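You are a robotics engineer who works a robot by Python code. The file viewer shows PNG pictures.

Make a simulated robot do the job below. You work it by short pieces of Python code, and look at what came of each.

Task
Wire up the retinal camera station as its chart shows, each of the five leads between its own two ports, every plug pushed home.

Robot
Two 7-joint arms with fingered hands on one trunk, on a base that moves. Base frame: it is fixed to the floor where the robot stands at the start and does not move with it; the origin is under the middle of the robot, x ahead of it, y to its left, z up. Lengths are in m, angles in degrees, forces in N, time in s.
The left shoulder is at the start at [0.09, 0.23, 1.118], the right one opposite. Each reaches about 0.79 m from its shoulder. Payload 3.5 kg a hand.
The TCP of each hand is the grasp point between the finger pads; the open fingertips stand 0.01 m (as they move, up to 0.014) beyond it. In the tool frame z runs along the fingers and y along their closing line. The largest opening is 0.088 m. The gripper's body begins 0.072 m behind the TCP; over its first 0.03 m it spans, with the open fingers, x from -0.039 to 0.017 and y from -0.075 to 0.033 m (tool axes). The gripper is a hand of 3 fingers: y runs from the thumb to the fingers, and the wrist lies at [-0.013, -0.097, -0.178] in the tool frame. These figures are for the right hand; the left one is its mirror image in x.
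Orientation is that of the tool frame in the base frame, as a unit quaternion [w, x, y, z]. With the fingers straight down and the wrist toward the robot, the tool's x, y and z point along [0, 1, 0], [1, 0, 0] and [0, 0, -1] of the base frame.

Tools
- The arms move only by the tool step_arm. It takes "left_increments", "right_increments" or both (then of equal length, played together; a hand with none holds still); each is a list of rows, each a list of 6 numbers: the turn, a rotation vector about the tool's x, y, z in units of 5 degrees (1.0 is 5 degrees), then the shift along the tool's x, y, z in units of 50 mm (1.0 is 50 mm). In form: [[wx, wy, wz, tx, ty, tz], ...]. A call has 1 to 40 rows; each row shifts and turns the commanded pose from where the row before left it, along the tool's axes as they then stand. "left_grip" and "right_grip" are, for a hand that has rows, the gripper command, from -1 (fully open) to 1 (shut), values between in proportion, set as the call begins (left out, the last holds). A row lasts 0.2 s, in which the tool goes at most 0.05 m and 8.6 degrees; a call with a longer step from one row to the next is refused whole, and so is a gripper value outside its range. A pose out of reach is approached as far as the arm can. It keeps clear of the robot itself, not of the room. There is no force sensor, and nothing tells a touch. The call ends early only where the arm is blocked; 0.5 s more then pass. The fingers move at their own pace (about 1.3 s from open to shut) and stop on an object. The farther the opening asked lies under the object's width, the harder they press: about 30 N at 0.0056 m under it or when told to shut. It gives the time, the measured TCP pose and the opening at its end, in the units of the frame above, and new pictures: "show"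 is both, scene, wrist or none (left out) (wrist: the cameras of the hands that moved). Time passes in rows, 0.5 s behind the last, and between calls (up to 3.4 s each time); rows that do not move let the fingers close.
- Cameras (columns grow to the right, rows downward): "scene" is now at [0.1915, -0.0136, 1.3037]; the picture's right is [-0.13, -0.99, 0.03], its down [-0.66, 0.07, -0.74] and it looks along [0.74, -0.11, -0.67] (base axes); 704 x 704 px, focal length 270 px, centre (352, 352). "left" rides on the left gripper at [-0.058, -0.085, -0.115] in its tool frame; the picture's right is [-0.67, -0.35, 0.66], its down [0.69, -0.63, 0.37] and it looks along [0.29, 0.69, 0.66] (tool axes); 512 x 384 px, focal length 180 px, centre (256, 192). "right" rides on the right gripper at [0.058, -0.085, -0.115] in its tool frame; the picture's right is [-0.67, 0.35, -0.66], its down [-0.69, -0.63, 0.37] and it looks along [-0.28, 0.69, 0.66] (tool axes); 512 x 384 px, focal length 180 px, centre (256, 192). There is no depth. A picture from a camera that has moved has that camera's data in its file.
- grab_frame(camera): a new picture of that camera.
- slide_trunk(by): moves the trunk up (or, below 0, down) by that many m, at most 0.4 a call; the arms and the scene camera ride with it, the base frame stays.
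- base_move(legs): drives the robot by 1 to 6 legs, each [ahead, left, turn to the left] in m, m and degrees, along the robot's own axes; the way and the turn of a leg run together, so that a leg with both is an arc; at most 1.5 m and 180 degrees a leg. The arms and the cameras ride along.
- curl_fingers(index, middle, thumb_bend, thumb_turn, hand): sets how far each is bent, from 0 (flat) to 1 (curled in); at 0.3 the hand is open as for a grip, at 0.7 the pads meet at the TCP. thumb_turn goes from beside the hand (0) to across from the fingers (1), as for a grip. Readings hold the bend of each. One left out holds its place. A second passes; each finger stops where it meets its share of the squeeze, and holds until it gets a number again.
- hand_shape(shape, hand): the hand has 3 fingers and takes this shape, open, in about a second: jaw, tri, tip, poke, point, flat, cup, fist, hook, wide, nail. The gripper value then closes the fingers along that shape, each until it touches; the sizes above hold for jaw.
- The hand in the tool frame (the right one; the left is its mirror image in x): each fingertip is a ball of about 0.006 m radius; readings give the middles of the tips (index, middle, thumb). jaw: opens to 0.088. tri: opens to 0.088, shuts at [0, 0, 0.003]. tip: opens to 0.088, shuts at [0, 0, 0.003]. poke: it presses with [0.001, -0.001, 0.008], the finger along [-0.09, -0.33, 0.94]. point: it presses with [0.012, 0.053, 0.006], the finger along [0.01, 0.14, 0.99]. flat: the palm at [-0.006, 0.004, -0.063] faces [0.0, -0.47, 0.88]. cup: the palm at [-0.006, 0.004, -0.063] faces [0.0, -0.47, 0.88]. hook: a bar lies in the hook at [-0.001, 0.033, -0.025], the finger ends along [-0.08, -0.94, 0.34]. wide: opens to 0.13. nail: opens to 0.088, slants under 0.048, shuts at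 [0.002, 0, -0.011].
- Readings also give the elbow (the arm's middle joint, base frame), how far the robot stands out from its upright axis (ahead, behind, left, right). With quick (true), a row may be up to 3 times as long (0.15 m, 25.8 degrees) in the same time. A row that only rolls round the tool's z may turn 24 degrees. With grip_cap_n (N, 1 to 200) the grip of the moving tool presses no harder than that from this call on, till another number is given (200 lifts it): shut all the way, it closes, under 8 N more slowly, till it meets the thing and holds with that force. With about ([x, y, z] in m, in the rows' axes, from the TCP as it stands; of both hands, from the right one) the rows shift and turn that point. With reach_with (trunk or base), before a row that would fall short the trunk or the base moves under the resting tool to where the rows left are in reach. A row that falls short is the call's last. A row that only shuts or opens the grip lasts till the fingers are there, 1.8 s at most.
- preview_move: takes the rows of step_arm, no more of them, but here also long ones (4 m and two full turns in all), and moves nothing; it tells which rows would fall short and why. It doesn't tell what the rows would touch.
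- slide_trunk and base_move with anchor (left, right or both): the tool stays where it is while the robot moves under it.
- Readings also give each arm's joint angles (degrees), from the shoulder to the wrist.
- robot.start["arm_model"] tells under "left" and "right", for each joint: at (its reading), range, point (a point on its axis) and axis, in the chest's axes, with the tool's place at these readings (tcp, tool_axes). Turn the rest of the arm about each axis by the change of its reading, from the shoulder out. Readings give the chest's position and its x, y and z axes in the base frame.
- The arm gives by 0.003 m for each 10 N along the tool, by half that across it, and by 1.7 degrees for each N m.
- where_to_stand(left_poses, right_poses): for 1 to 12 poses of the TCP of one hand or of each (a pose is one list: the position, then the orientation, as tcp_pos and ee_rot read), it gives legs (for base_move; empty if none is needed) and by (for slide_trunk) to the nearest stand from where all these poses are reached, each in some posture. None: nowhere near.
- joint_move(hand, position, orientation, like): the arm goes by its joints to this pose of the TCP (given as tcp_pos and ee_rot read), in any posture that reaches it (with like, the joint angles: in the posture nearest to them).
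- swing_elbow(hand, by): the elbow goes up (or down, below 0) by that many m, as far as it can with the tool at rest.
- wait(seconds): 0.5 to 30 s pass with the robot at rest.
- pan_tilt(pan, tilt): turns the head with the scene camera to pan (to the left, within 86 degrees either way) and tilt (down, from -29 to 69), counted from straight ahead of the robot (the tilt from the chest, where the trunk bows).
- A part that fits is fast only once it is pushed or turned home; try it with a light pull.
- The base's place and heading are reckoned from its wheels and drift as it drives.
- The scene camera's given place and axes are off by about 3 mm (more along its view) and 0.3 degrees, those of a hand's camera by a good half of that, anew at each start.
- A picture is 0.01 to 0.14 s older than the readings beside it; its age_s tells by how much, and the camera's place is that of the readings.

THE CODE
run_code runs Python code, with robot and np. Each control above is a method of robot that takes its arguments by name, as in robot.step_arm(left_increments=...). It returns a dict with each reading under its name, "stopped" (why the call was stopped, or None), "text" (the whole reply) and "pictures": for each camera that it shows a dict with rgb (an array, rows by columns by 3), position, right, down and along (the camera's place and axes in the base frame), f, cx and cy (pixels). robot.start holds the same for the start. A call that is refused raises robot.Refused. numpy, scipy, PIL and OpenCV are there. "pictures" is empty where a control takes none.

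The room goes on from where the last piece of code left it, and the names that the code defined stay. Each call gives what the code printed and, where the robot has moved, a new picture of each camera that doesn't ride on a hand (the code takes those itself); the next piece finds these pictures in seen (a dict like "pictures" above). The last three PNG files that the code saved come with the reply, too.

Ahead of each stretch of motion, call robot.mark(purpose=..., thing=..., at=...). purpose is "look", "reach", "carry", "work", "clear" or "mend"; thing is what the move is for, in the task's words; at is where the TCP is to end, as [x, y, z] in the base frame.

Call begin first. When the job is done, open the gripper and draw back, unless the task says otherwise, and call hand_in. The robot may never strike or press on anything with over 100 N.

Request:
begin()

```text
The code runs in /workdir/runs/start0.
clock: 0.0
left_tcp_pos: [0.4784, 0.0559, 1.2433]
left_ee_rot: [0.0, 0.708, 0.706, -0.001]
left_grip_width: 0.0875
left_shape: jaw
left_bend: [0.3, 0.3, 0.3, 0.97]
left_fingertips: [[-0.0057, 0.0493, 0.0023], [0.0089, 0.0499, 0.0034], [0.0001, -0.0501, 0.0017]]
left_joint angles: [140.6, 54.9, -75.8, 92.1, 136.6, -117.1, 108.1]
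left_elbow: [0.2933, 0.324, 1.3205]
right_tcp_pos: [0.4002, -0.3937, 1.2406]
right_ee_rot: [-0.001, 0.707, 0.707, 0.0]
right_grip_width: 0.0874
right_shape: jaw
right_bend: [0.3, 0.3, 0.3, 0.97]
right_fingertips: [[0.0047, 0.0491, 0.002], [-0.0091, 0.0492, 0.0028], [0.0002, -0.0502, 0.0009]]
right_joint angles: [26.5, 115.1, 32.4, 97.1, 148.5, -116.8, 64.9]
right_elbow: [0.1081, -0.507, 1.2348]
trunk travel left (down, up): [-0.175, 0.28]
robot x, y, heading: [0.0001, 0.0018, -0.1]
stands out: [0.543, 0.23, 0.385, 0.577]
chest position: [0.0342, -0.0021, 1.0945]
chest axes: [[0.9782, 0.0002, -0.2077], [0.0, 1.0, 0.0012], [0.2077, -0.0011, 0.9782]]
head pan, tilt: [-7.6, 30.0]
at 0 s; pictures: scene
```

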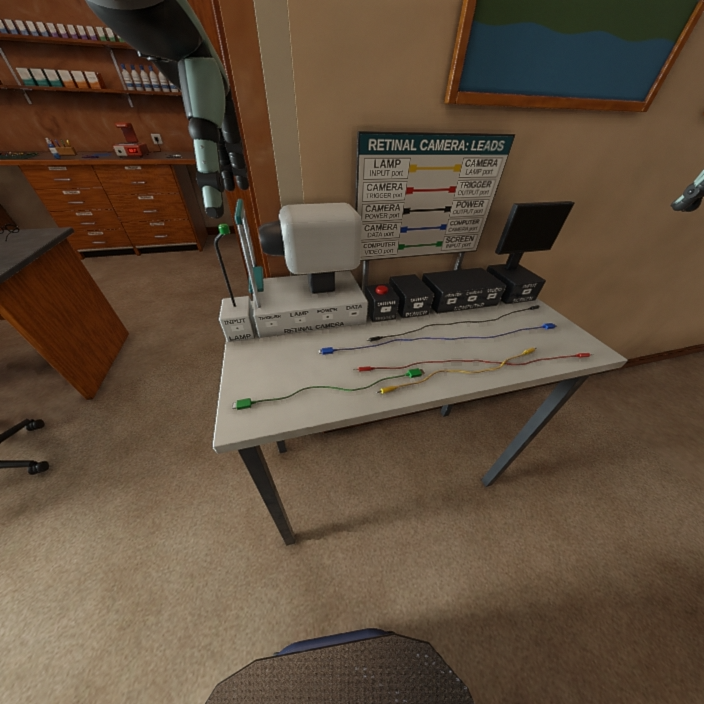

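```python
import numpy as np, cv2
from PIL import Image
s=robot.start
print(s.keys())
for k,v in s.items():
    if k not in('pictures','text'): print(k, v)
p=s['pictures']['scene']
print({k:v for k,v in p.items() if k!='rgb'})
im=Image.fromarray(p['rgb'])
im.crop((200,110,640,460)).resize((1760,1400),Image.LANCZOS).save('a.png')
```

```text
dict_keys(['stopped', 'text', 'clock', 'left_tcp_pos', 'left_ee_rot', 'left_grip_width', 'left_shape', 'left_bend', 'left_fingertips', 'left_joint angles', 'left_elbow', 'right_tcp_pos', 'right_ee_rot', 'right_grip_width', 'right_shape', 'right_bend', 'right_fingertips', 'right_joint angles', 'right_elbow', 'trunk travel left (down, up)', 'robot x, y, heading', 'stands out', 'chest position', 'chest axes', 'head pan, tilt', 'pictures', 'arm_model'])
stopped None
clock 0.0
left_tcp_pos [0.4784, 0.0559, 1.2433]
left_ee_rot [0.0, 0.708, 0.706, -0.001]
left_grip_width 0.0875
left_shape jaw
left_bend [0.3, 0.3, 0.3, 0.97]
left_fingertips [[-0.0057, 0.0493, 0.0023], [0.0089, 0.0499, 0.0034], [0.0001, -0.0501, 0.0017]]
left_joint angles [140.6, 54.9, -75.8, 92.1, 136.6, -117.1, 108.1]
left_elbow [0.2933, 0.324, 1.3205]
right_tcp_pos [0.4002, -0.3937, 1.2406]
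right_ee_rot [-0.001, 0.707, 0.707, 0.0]
right_grip_width 0.0874
right_shape jaw
right_bend [0.3, 0.3, 0.3, 0.97]
right_fingertips [[0.0047, 0.0491, 0.002], [-0.0091, 0.0492, 0.0028], [0.0002, -0.0502, 0.0009]]
right_joint angles [26.5, 115.1, 32.4, 97.1, 148.5, -116.8, 64.9]
right_elbow [0.1081, -0.507, 1.2348]
trunk travel left (down, up) [-0.175, 0.28]
robot x, y, heading [0.0001, 0.0018, -0.1]
stands out [0.543, 0.23, 0.385, 0.577]
chest position [0.0342, -0.0021, 1.0945]
chest axes [[0.9782, 0.0002, -0.2077], [0.0, 1.0, 0.0012], [0.2077, -0.0011, 0.9782]]
head pan, tilt [-7.6, 30.0]
arm_model {'left': {'at': [140.65, 54.88, -75.82, 92.11, 136.65, -117.09, 108.13], 'range': [[-66.0, 170.0], [-23.0, 147.0], [-147.0, 147.0], [2.0, 144.0], [-164.0, 164.0], [-164.0, 164.0], [-172.0, 172.0]], 'point': [[0.0367, 0.1743, 0.0005], [0.0492, 0.2313, 0.0342], [0.0944, 0.2678, 0.1034], [0.205, 0.3265, 0.2754], [0.2349, 0.2523, 0.3283], [0.2673, 0.0719, 0.393], [0.3088, 0.0718, 0.357]], 'axis': [[0.0006, -0.9557, -0.2944], [-0.775, -0.1865, 0.6037], [-0.4996, -0.404, -0.7662], [0.8462, -0.0386, -0.5314], [-0.1666, 0.9282, -0.3327], [-0.917, 0.2686, -0.2949], [-0.7558, 0.0008, 0.6548]], 'slides': [False, False, False, False, False, False, False], 'tcp': [0.3993, 0.059, 0.2394], 'tool_axes': [[-0.0005, 1.0, -0.0017], [0.9778, 0.0008, 0.2095], [0.2095, -0.0016, -0.9778]]}, 'right': {'at': [26.51, 115.14, 32.37, 97.13, 148.47, -116.85, 64.89], 'range': [[-66.0, 170.0], [-23.0, 147.0], [-147.0, 147.0], [2.0, 144.0], [-164.0, 164.0], [-164.0, 164.0], [-172.0, 172.0]], 'point': [[0.0366, -0.1717, 0.0009], [0.0455, -0.2385, 0.003], [0.0397, -0.3206, 0.0402], [0.0414, -0.5029, 0.1499], [0.089, -0.4882, 0.2318], [0.1902, -0.4039, 0.3748], [0.2318, -0.404, 0.3388]], 'axis': [[-0.0011, -0.955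, 0.2966], [-0.8936, -0.1322, -0.4289], [-0.0632, -0.9091, 0.4118], [-0.8537, 0.263, 0.4494], [0.5207, 0.4335, 0.7355], [0.8912, -0.3675, 0.2657], [0.7559, -0.0013, -0.6547]], 'slides': [False, False, False, False, False, False, False], 'tcp': [0.3223, -0.3915, 0.2212], 'tool_axes': [[0.0005, 1.0, -0.0014], [0.9778, -0.0002, 0.2096], [0.2096, -0.0015, -0.9778]]}}
{'position': array([ 0.1915, -0.0136,  1.3037]), 'right': array([-0.1302, -0.9911,  0.0265]), 'down': array([-0.6647,  0.0674, -0.7441]), 'along': array([ 0.7357, -0.1145, -0.6676]), 'f': 270.5, 'cx': 352.0, 'cy': 352.0, 'age_s': 0.04}
at 0 s; pictures: a.png
```

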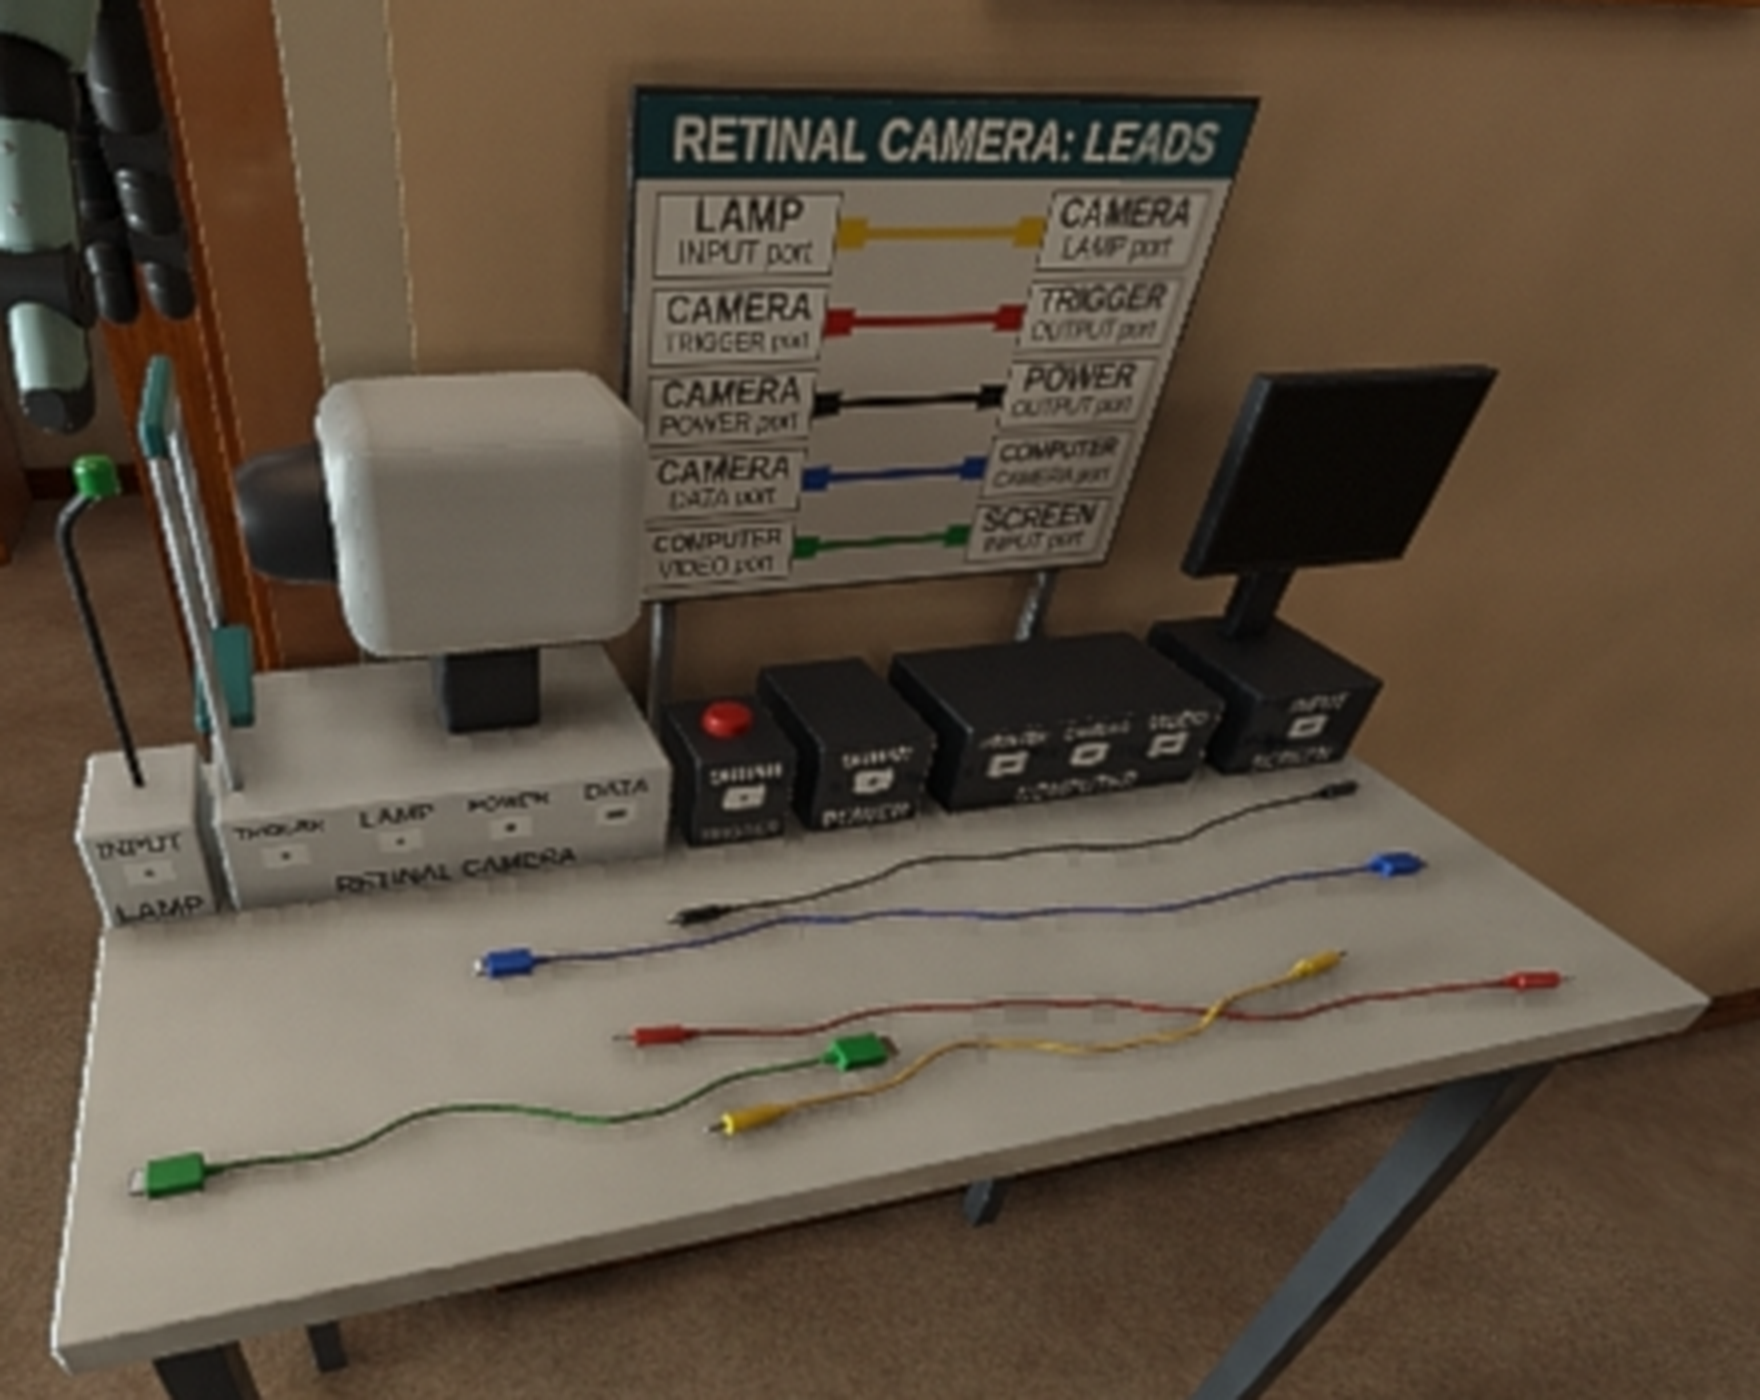

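```python
P={}
for c in ['scene','left','right']:
    r=robot.grab_frame(camera=c)
    P[c]=r['pictures'][c]
    print(c,{k:v for k,v in P[c].items() if k!='rgb'})
Image.fromarray(P['left']['rgb']).resize((1536,1152),Image.LANCZOS).save('l.png')
Image.fromarray(P['right']['rgb']).resize((1536,1152),Image.LANCZOS).save('r.png')
print(r['text'])
```

```text
scene {'position': array([ 0.1915, -0.0136,  1.3037]), 'right': array([-0.1302, -0.9911,  0.0265]), 'down': array([-0.6647,  0.0674, -0.7441]), 'along': array([ 0.7357, -0.1145, -0.6676]), 'f': 270.5, 'cx': 352.0, 'cy': 352.0, 'age_s': 0.04}
left {'position': array([ 0.3942, -0.0019,  1.3577]), 'right': array([-0.3484, -0.6693, -0.6562]), 'down': array([-0.6309,  0.6852, -0.3638]), 'along': array([ 0.6932,  0.2873, -0.6611]), 'f': 180.2, 'cx': 256.0, 'cy': 192.0, 'age_s': 0.05}
right {'position': array([ 0.3156, -0.3363,  1.3572]), 'right': array([ 0.3484, -0.6707,  0.6548]), 'down': array([-0.63  , -0.6848, -0.3663]), 'along': array([ 0.6941, -0.2849, -0.6611]), 'f': 180.2, 'cx': 256.0, 'cy': 192.0, 'age_s': 0.026}
taken
at 0 s; pictures: l.png, r.png
```

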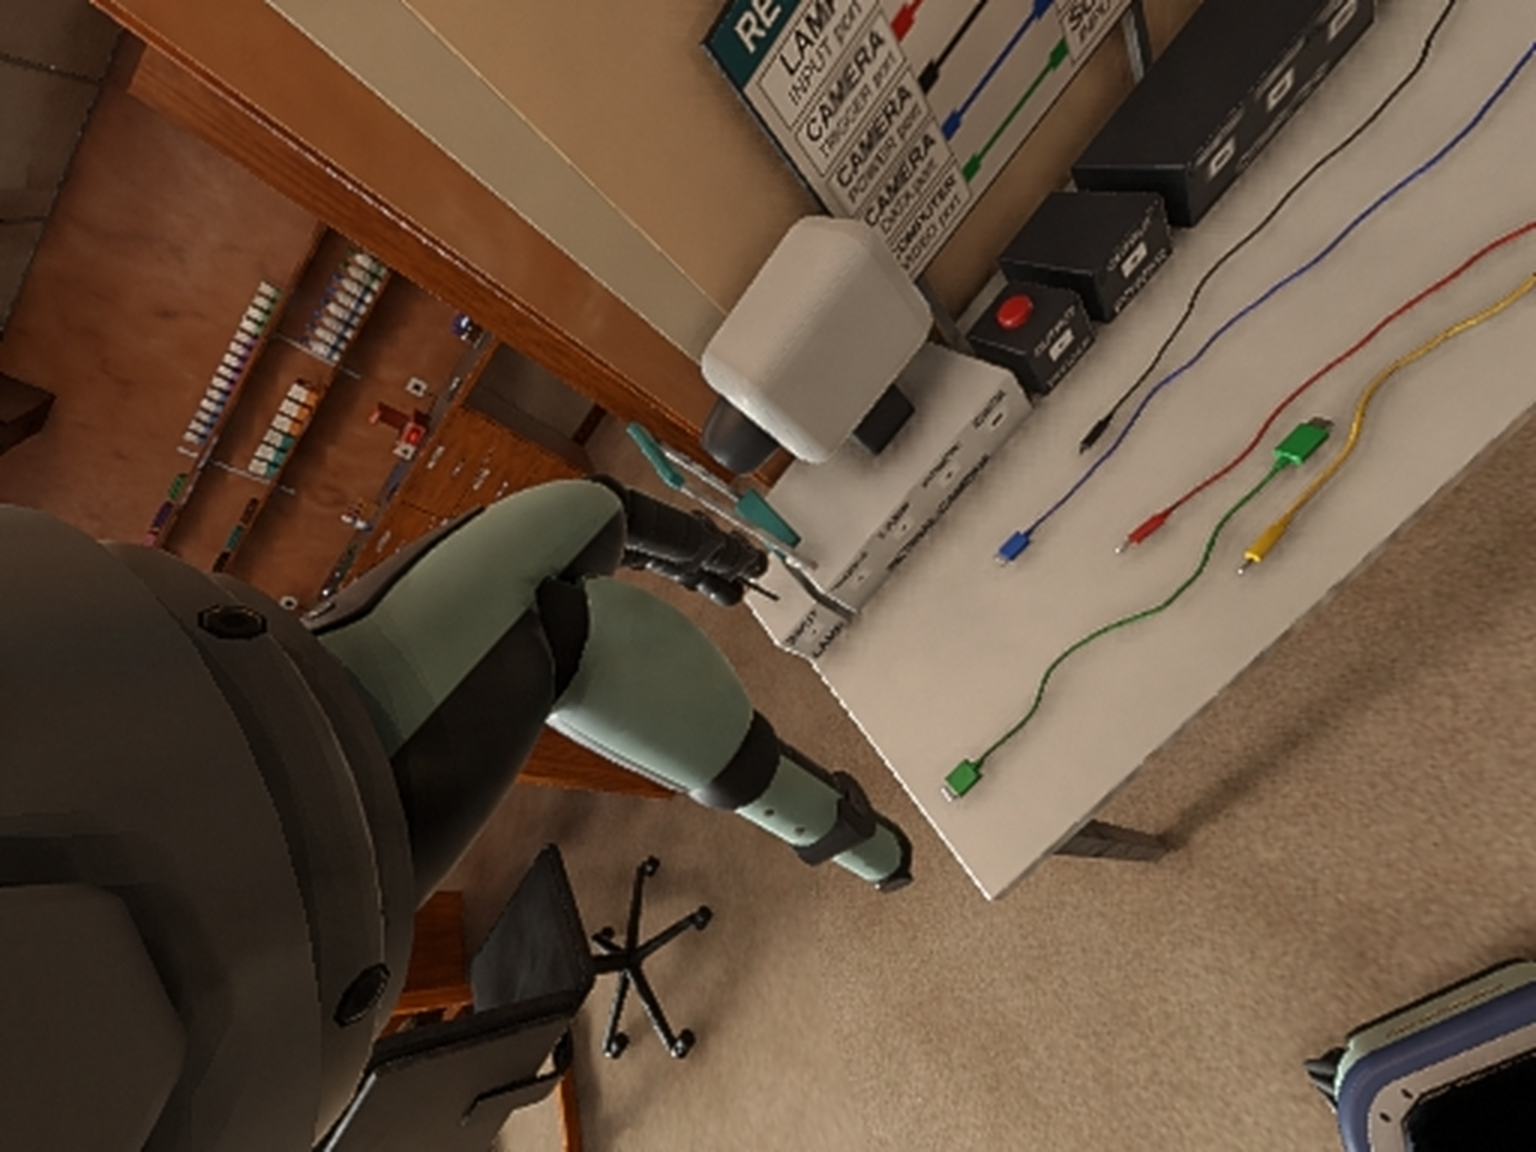

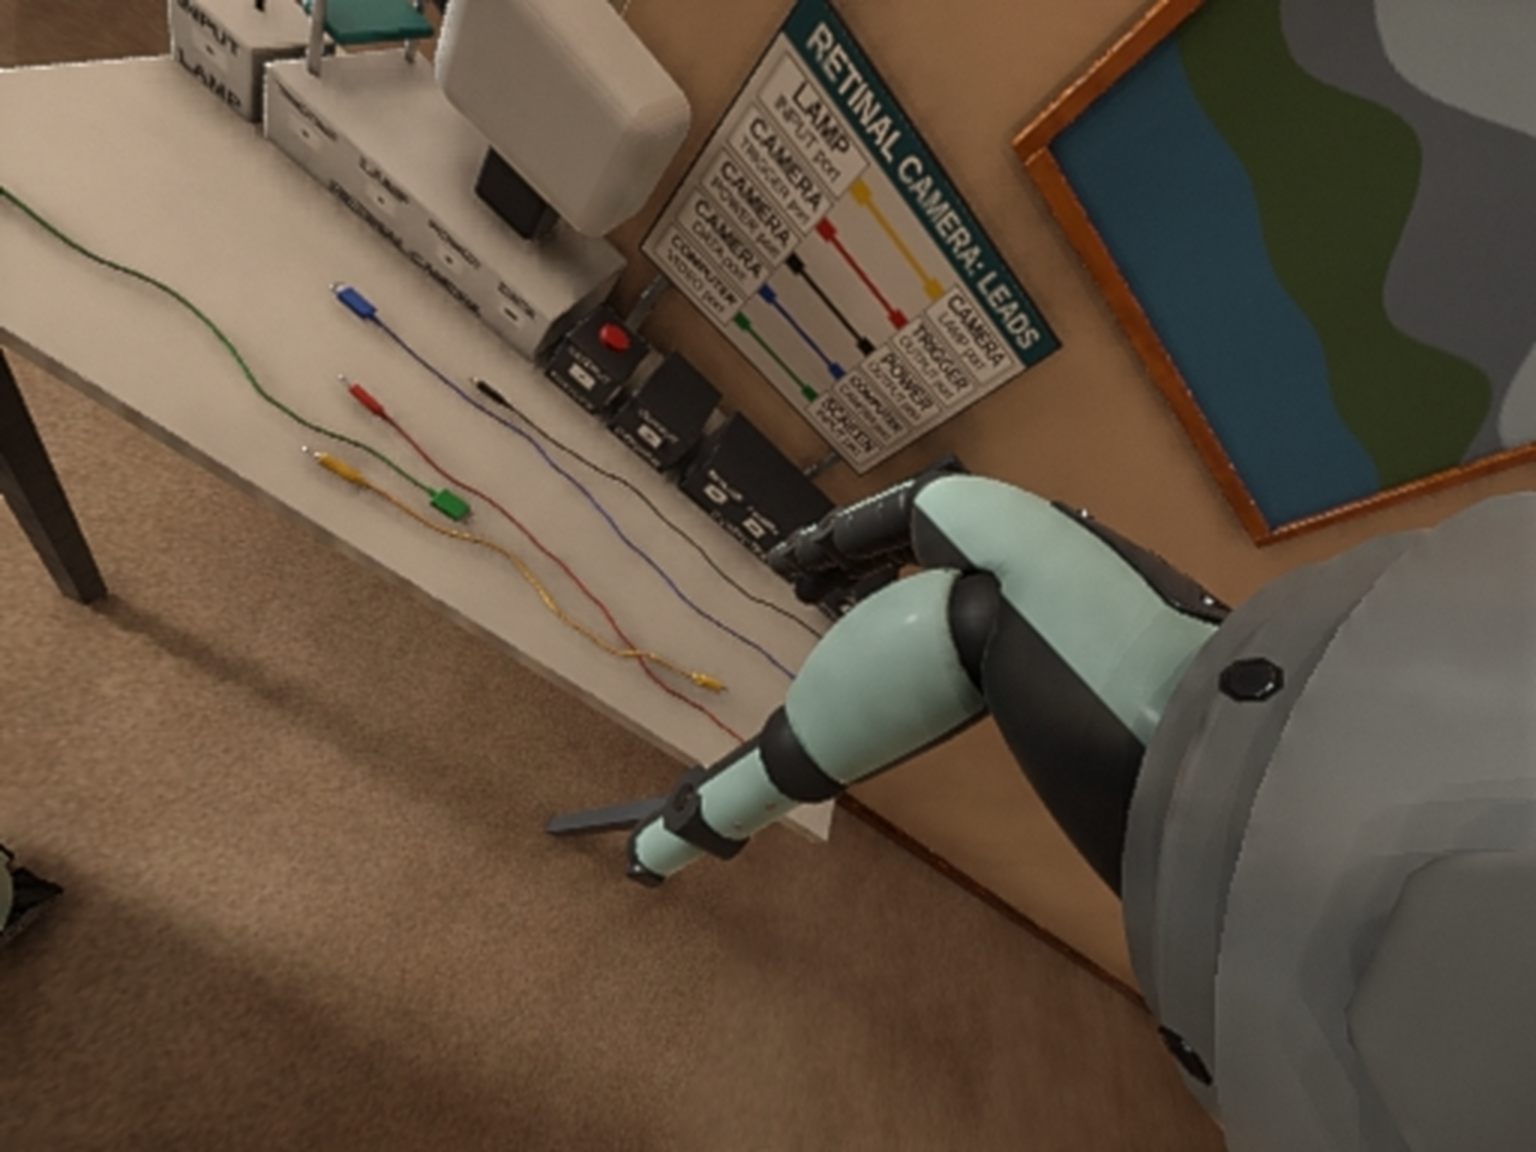

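```python
from scipy.spatial.transform import Rotation as Rot
np.set_printoptions(precision=4,suppress=True,linewidth=150)
def ray(p,u,v):
    d=p['along']+p['right']*(u-p['cx'])/p['f']+p['down']*(v-p['cy'])/p['f']
    return np.array(p['position']),d/np.linalg.norm(d)
def proj(p,X):
    d=np.asarray(X)-p['position']; z=d@p['along']
    return np.stack([p['cx']+p['f']*(d@p['right'])/z,p['cy']+p['f']*(d@p['down'])/z],-1)
def tri(obs):
    A=np.zeros((3,3));b=np.zeros(3)
    for p,u,v in obs:
        o,d=ray(p,u,v);M=np.eye(3)-np.outer(d,d);A+=M;b+=M@o
    X=np.linalg.solve(A,b)
    return X,[np.round(proj(p,X)-[u,v],1) for p,u,v in obs]
def onz(p,u,v,z):
    o,d=ray(p,u,v);return o+d*(z-o[2])/d[2]
def onplane(p,u,v,p0,n):
    o,d=ray(p,u,v);return o+d*((np.asarray(p0)-o)@n)/(d@n)
S=lambda x,y:(P['scene'],x/4+200,y/4+110)
L=lambda x,y:(P['left'],x/3,y/3)
R_=lambda x,y:(P['right'],x/3,y/3)
pts={'gL':[S(175,1175),L(962,778)],'gR':[S(860,1052),L(1302,443),R_(450,505)],'bL':[S(508,963),L(1014,546),R_(355,302)],
'rL':[S(658,1036),L(1147,528),R_(367,400)],'yL':[S(752,1119),L(1266,541),R_(338,467)],'kL':[S(700,914),L(1097,434),R_(492,393)],
'yR':[S(1318,965),R_(708,682)],
'lampin':[S(149,873),R_(210,49)],'trig':[S(286,856),L(861,577),R_(305,133)],'lamp':[S(400,841),L(903,526),R_(380,199)],
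'power':[S(511,827),L(948,475),R_(448,259)],'data':[S(617,814),L(996,420),R_(511,315)],'trigout':[S(743,797),L(1062,346),R_(582,377)],
'powout':[S(873,781),L(1133,259),R_(650,433)],'printer':[S(1007,765),L(1218,161),R_(717,493)],'cam':[S(1088,754),L(1280,90),R_(755,527)],
'video':[S(1167,744),L(1343,18)],'cornerL':[S(52,1352),L(992,899)],'cornerR':[S(1708,998),R_(828,838)]}
for k,o in pts.items(): print(k,*tri(o))
```

```text
gL [0.5582 0.1489 0.8482] [array([ 0.6, -0. ]), array([-0.3,  0.3])]
gR [ 0.6099 -0.2323  0.8416] [array([0.3, 0.5]), array([-0.7, -0.8]), array([-0.6, -0. ])]
bL [ 0.7097 -0.0315  0.8416] [array([0.8, 0.5]), array([-0.7, -0.3]), array([-0.6, -0.2])]
rL [ 0.6363 -0.1165  0.841 ] [array([0.8, 0.4]), array([-1. , -0.4]), array([-0.7, -0.1])]
yL [ 0.5668 -0.1566  0.8428] [array([0.3, 0. ]), array([-0.7, -0.3]), array([-0.5,  0.2])]
kL [ 0.7452 -0.1634  0.8415] [array([0.7, 0.9]), array([-1., -1.]), array([-0.9, -0.1])]
yR [ 0.654  -0.5558  0.8443] [array([-0.1, -0.1]), array([-0. ,  0.1])]
lampin [0.7857 0.1961 0.8732] [array([0.2, 0.4]), array([ 0.1, -0.5])]
trig [0.7889 0.1072 0.8777] [array([1. , 0.6]), array([-0.7, -0.2]), array([-0.7, -0.3])]
lamp [0.7992 0.0338 0.8778] [array([0.8, 0.5]), array([-0.6, -0.1]), array([-0.3, -0.3])]
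power [ 0.8079 -0.0399  0.8779] [array([0.3, 0.7]), array([-0.4, -0.5]), array([-0.4, -0.3])]
data [ 0.8187 -0.1145  0.8762] [array([0.2, 0.8]), array([-0.4, -0.7]), array([-0.4, -0.3])]
trigout [ 0.8289 -0.2082  0.8775] [array([0.6, 1. ]), array([-0.8, -0.9]), array([-0.6, -0.3])]
powout [ 0.8415 -0.307   0.8804] [array([0.1, 0.2]), array([-0.6, -0.7]), array([-0.5,  0.3])]
printer [ 0.8602 -0.4192  0.8754] [array([-0.1,  0.5]), array([-0.4, -1.3]), array([-0.5,  0.2])]
cam [ 0.8664 -0.4886  0.8776] [array([0.3, 0.5]), array([-0.7, -1. ]), array([-0.5,  0.1])]
video [ 0.8586 -0.5427  0.8893] [array([-0.4,  0.2]), array([ 0.4, -0.6])]
cornerL [0.4719 0.1909 0.8359] [array([ 1.5, -0.1]), array([-0.8,  0.6])]
cornerR [ 0.6067 -0.8078  0.8349] [array([-0.2, -0.1]), array([-0. ,  0.1])]
at 0 s; pictures: none, as the robot has not moved
```

```python
th=np.radians(7.7)
U=np.array([np.cos(th),np.sin(th),0]);V=np.array([-np.sin(th),np.cos(th),0]);Z=np.array([0,0,1.])
def uvz(X): X=np.asarray(X);return np.stack([X@U,X@V,X[...,2]],-1)
def W(u,v,z): return u*U+v*V+z*Z
for k,o in pts.items(): print(k,uvz(tri(o)[0]))
for k,xy in dict(kR=(1337,790),bR=(1398,864),rR=(1535,980),yR=(1318,965),gL=(175,1175)).items():
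    print(k,uvz(onz(*S(*xy),0.842)))
for k,xy in dict(video=(1167,744),screen=(1308,726),cam=(1088,754),lampin=(149,873)).items():
    print(k,uvz(onz(*S(*xy),0.877)))
more={'post_base':[S(236,790),R_(314,72),L(812,566)],'head_fl':[S(362,650),L(822,463),R_(447,95)],'button':[S(727,716),L(1015,310),R_(615,337)],
'cambase_tr':[S(668,764),L(1020,378),R_(548,320)],'cambase_tl':[S(219,820),R_(266,62)],'chin_top':[S(148,447),L(672,480)],'lampbase':[S(138,784),R_(260,9),L(778,598)]}
for k,o in more.items(): X,e=tri(o);print(k,uvz(X),e)
def Rdown(yaw):
    # tool y at heading yaw (deg, from table U), z down
    a=th+np.radians(yaw);y=np.array([np.cos(a),np.sin(a),0]);z=-Z
    return np.stack([np.cross(y,z),y,z],1)
def q_of(R): q=Rot.from_matrix(R).as_quat();return [q[3],q[0],q[1],q[2]]
def R_of(q): return Rot.from_quat([q[1],q[2],q[3],q[0]]).as_matrix()
def pose(u,v,z,yaw): return [float(x) for x in list(W(u,v,z))+q_of(Rdown(yaw))]
r=robot.where_to_stand(left_poses=[pose(.717,-.262,.845,0),pose(.70,-.126,.845,0),pose(.54,-.23,.845,0),pose(.78,-.148,.877,-90),pose(.78,-.223,.877,-90)],
 right_poses=[pose(.75,-.8,.845,0),pose(.66,-.8,.845,0),pose(.574,-.64,.845,0),pose(.78,-.417,.877,90),pose(.78,-.6,.877,90)])
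print(r['text'])
```

```text
gL [0.5731 0.0728 0.8482]
gR [ 0.5733 -0.3119  0.8416]
bL [ 0.699  -0.1263  0.8416]
rL [ 0.6149 -0.2007  0.841 ]
yL [ 0.5407 -0.2311  0.8428]
kL [ 0.7166 -0.2618  0.8415]
yR [ 0.5736 -0.6384  0.8443]
lampin [0.8049 0.0891 0.8732]
trig [0.7961 0.0005 0.8777]
lamp [ 0.7965 -0.0736  0.8778]
power [ 0.7953 -0.1478  0.8779]
data [ 0.796  -0.2231  0.8762]
trigout [ 0.7935 -0.3173  0.8775]
powout [ 0.7928 -0.4169  0.8804]
printer [ 0.7963 -0.5307  0.8754]
cam [ 0.7931 -0.6002  0.8776]
video [ 0.7781 -0.6528  0.8893]
cornerL [0.4932 0.126  0.8359]
cornerR [ 0.493  -0.8818  0.8349]
kR [ 0.752  -0.8163  0.842 ]
bR [ 0.6563 -0.7848  0.842 ]
rR [ 0.5288 -0.7721  0.842 ]
yR [ 0.5753 -0.6414  0.842 ]
gL [0.5786 0.0756 0.842 ]
video [ 0.7966 -0.6731  0.877 ]
screen [ 0.7959 -0.807   0.877 ]
cam [ 0.797  -0.6019  0.877 ]
lampin [0.8013 0.0885 0.877 ]
post_base [0.8385 0.0271 0.9066] [array([0.5, 0.3]), array([-0.4, -0.1]), array([-0.4, -0.2])]
head_fl [ 0.8616 -0.0707  0.9789] [array([2.1, 2.3]), array([-1.6, -0.8]), array([-1.1, -1.3])]
button [ 0.8381 -0.3172  0.919 ] [array([0.7, 0.7]), array([-0.9, -0.6]), array([-0.6, -0.1])]
cambase_tr [ 0.7816 -0.2571  0.9164] [array([1.5, 2.2]), array([-2., -2.]), array([-1.6, -0.6])]
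cambase_tl [0.7998 0.0381 0.9101] [array([0.2, 0.3]), array([ 0.1, -0.4])]
chin_top [0.8332 0.0289 1.1214] [array([1. , 0.2]), array([-0.5,  0.4])]
lampbase [0.8474 0.0849 0.9111] [array([1.6, 1.2]), array([-1. , -0.8]), array([-1.1, -0.4])]
legs: [[0.225, -0.225, 0.0], [0.0, 0.0, 15.0]]
by: -0.1
at 0 s; pictures: scene
```

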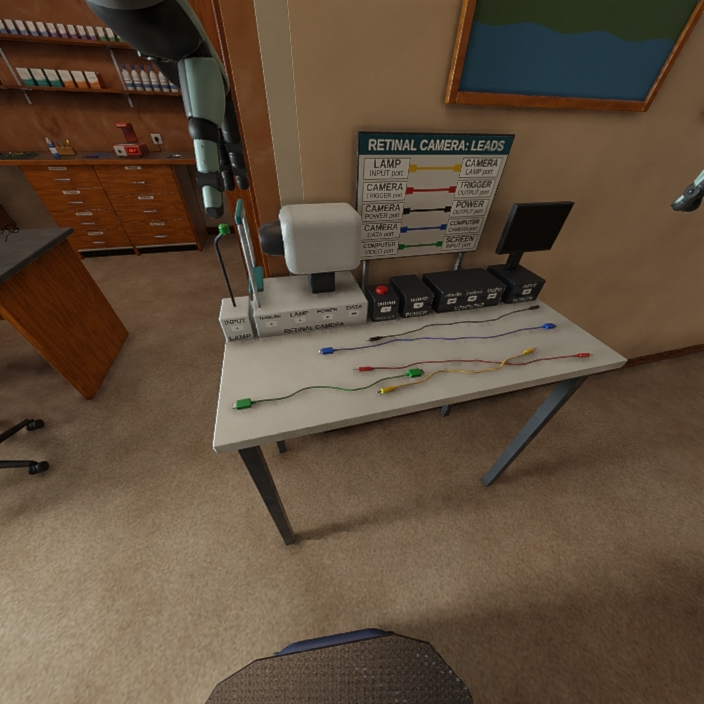

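```python
def leg_to(cur,xy,head):
    x,y,h=cur; d=np.array(xy[:2])-[x,y]; dh=np.radians(head-h); a=np.radians(h)+dh/2
    k=1 if abs(dh)<1e-6 else (dh/2)/np.sin(dh/2)
    return [float(k*(np.cos(a)*d[0]+np.sin(a)*d[1])),float(k*(-np.sin(a)*d[0]+np.cos(a)*d[1])),float(head-h)]
lg=leg_to(s['robot x, y, heading'],W(0.18,-0.42,0),7.7);print(lg)
robot.mark(purpose='reach',thing='black lead',at=[float(x) for x in W(.717,-.262,.845)])
r=robot.base_move(legs=[lg]);print(r['text'])
ST=r
P0=P
def snap(cams=('scene','left','right')):
    global ST
    out={}
    for c in cams:
        out[c]=robot.grab_frame(camera=c)['pictures'][c]
    return out
PA=snap()
def crop(p,box,k,name=None):
    im=Image.fromarray(p['rgb']).crop(box);im=im.resize((int(im.width*k),int(im.height*k)),Image.BICUBIC)
    if name: im.save(name)
    return im
crop(PA['scene'],(0,150,704,560),2.8,'a.png');crop(PA['left'],(0,0,512,384),3,'l.png');crop(PA['right'],(0,0,512,384),3,'r.png')
```

```text
[0.20809117095667842, -0.4088897336676457, 7.8]
clock: 3.2
left_tcp_pos: [0.7097, -0.2737, 1.2429]
left_ee_rot: [-0.003, 0.654, 0.757, 0.0]
left_grip_width: 0.0875
left_shape: jaw
left_bend: [0.3, 0.3, 0.3, 0.97]
left_fingertips: [[-0.0057, 0.0493, 0.0023], [0.0089, 0.0499, 0.0034], [0.0001, -0.0501, 0.0017]]
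left_joint angles: [140.7, 54.7, -75.9, 91.9, 136.7, -117.2, 108.1]
left_elbow: [0.4861, -0.0358, 1.3229]
right_tcp_pos: [0.6957, -0.7312, 1.2397]
right_ee_rot: [-0.002, 0.654, 0.756, 0.0]
right_grip_width: 0.0875
right_shape: jaw
right_bend: [0.3, 0.3, 0.3, 0.97]
right_fingertips: [[0.0047, 0.0491, 0.002], [-0.0091, 0.0492, 0.0028], [0.0002, -0.0502, 0.0009]]
right_joint angles: [26.5, 115.1, 32.3, 97.1, 148.5, -116.8, 64.9]
right_elbow: [0.418, -0.8767, 1.2329]
trunk travel left (down, up): [-0.175, 0.28]
robot x, y, heading: [0.2394, -0.3971, 8.1]
stands out: [0.544, 0.262, 0.383, 0.578]
chest position: [0.276, -0.3943, 1.0947]
chest axes: [[0.9678, 0.1414, -0.2082], [-0.1441, 0.9896, 0.0021], [0.2064, 0.0279, 0.9781]]
head pan, tilt: [-7.7, 30.0]
at 3 s; pictures: scene, a.png, l.png, r.png
```

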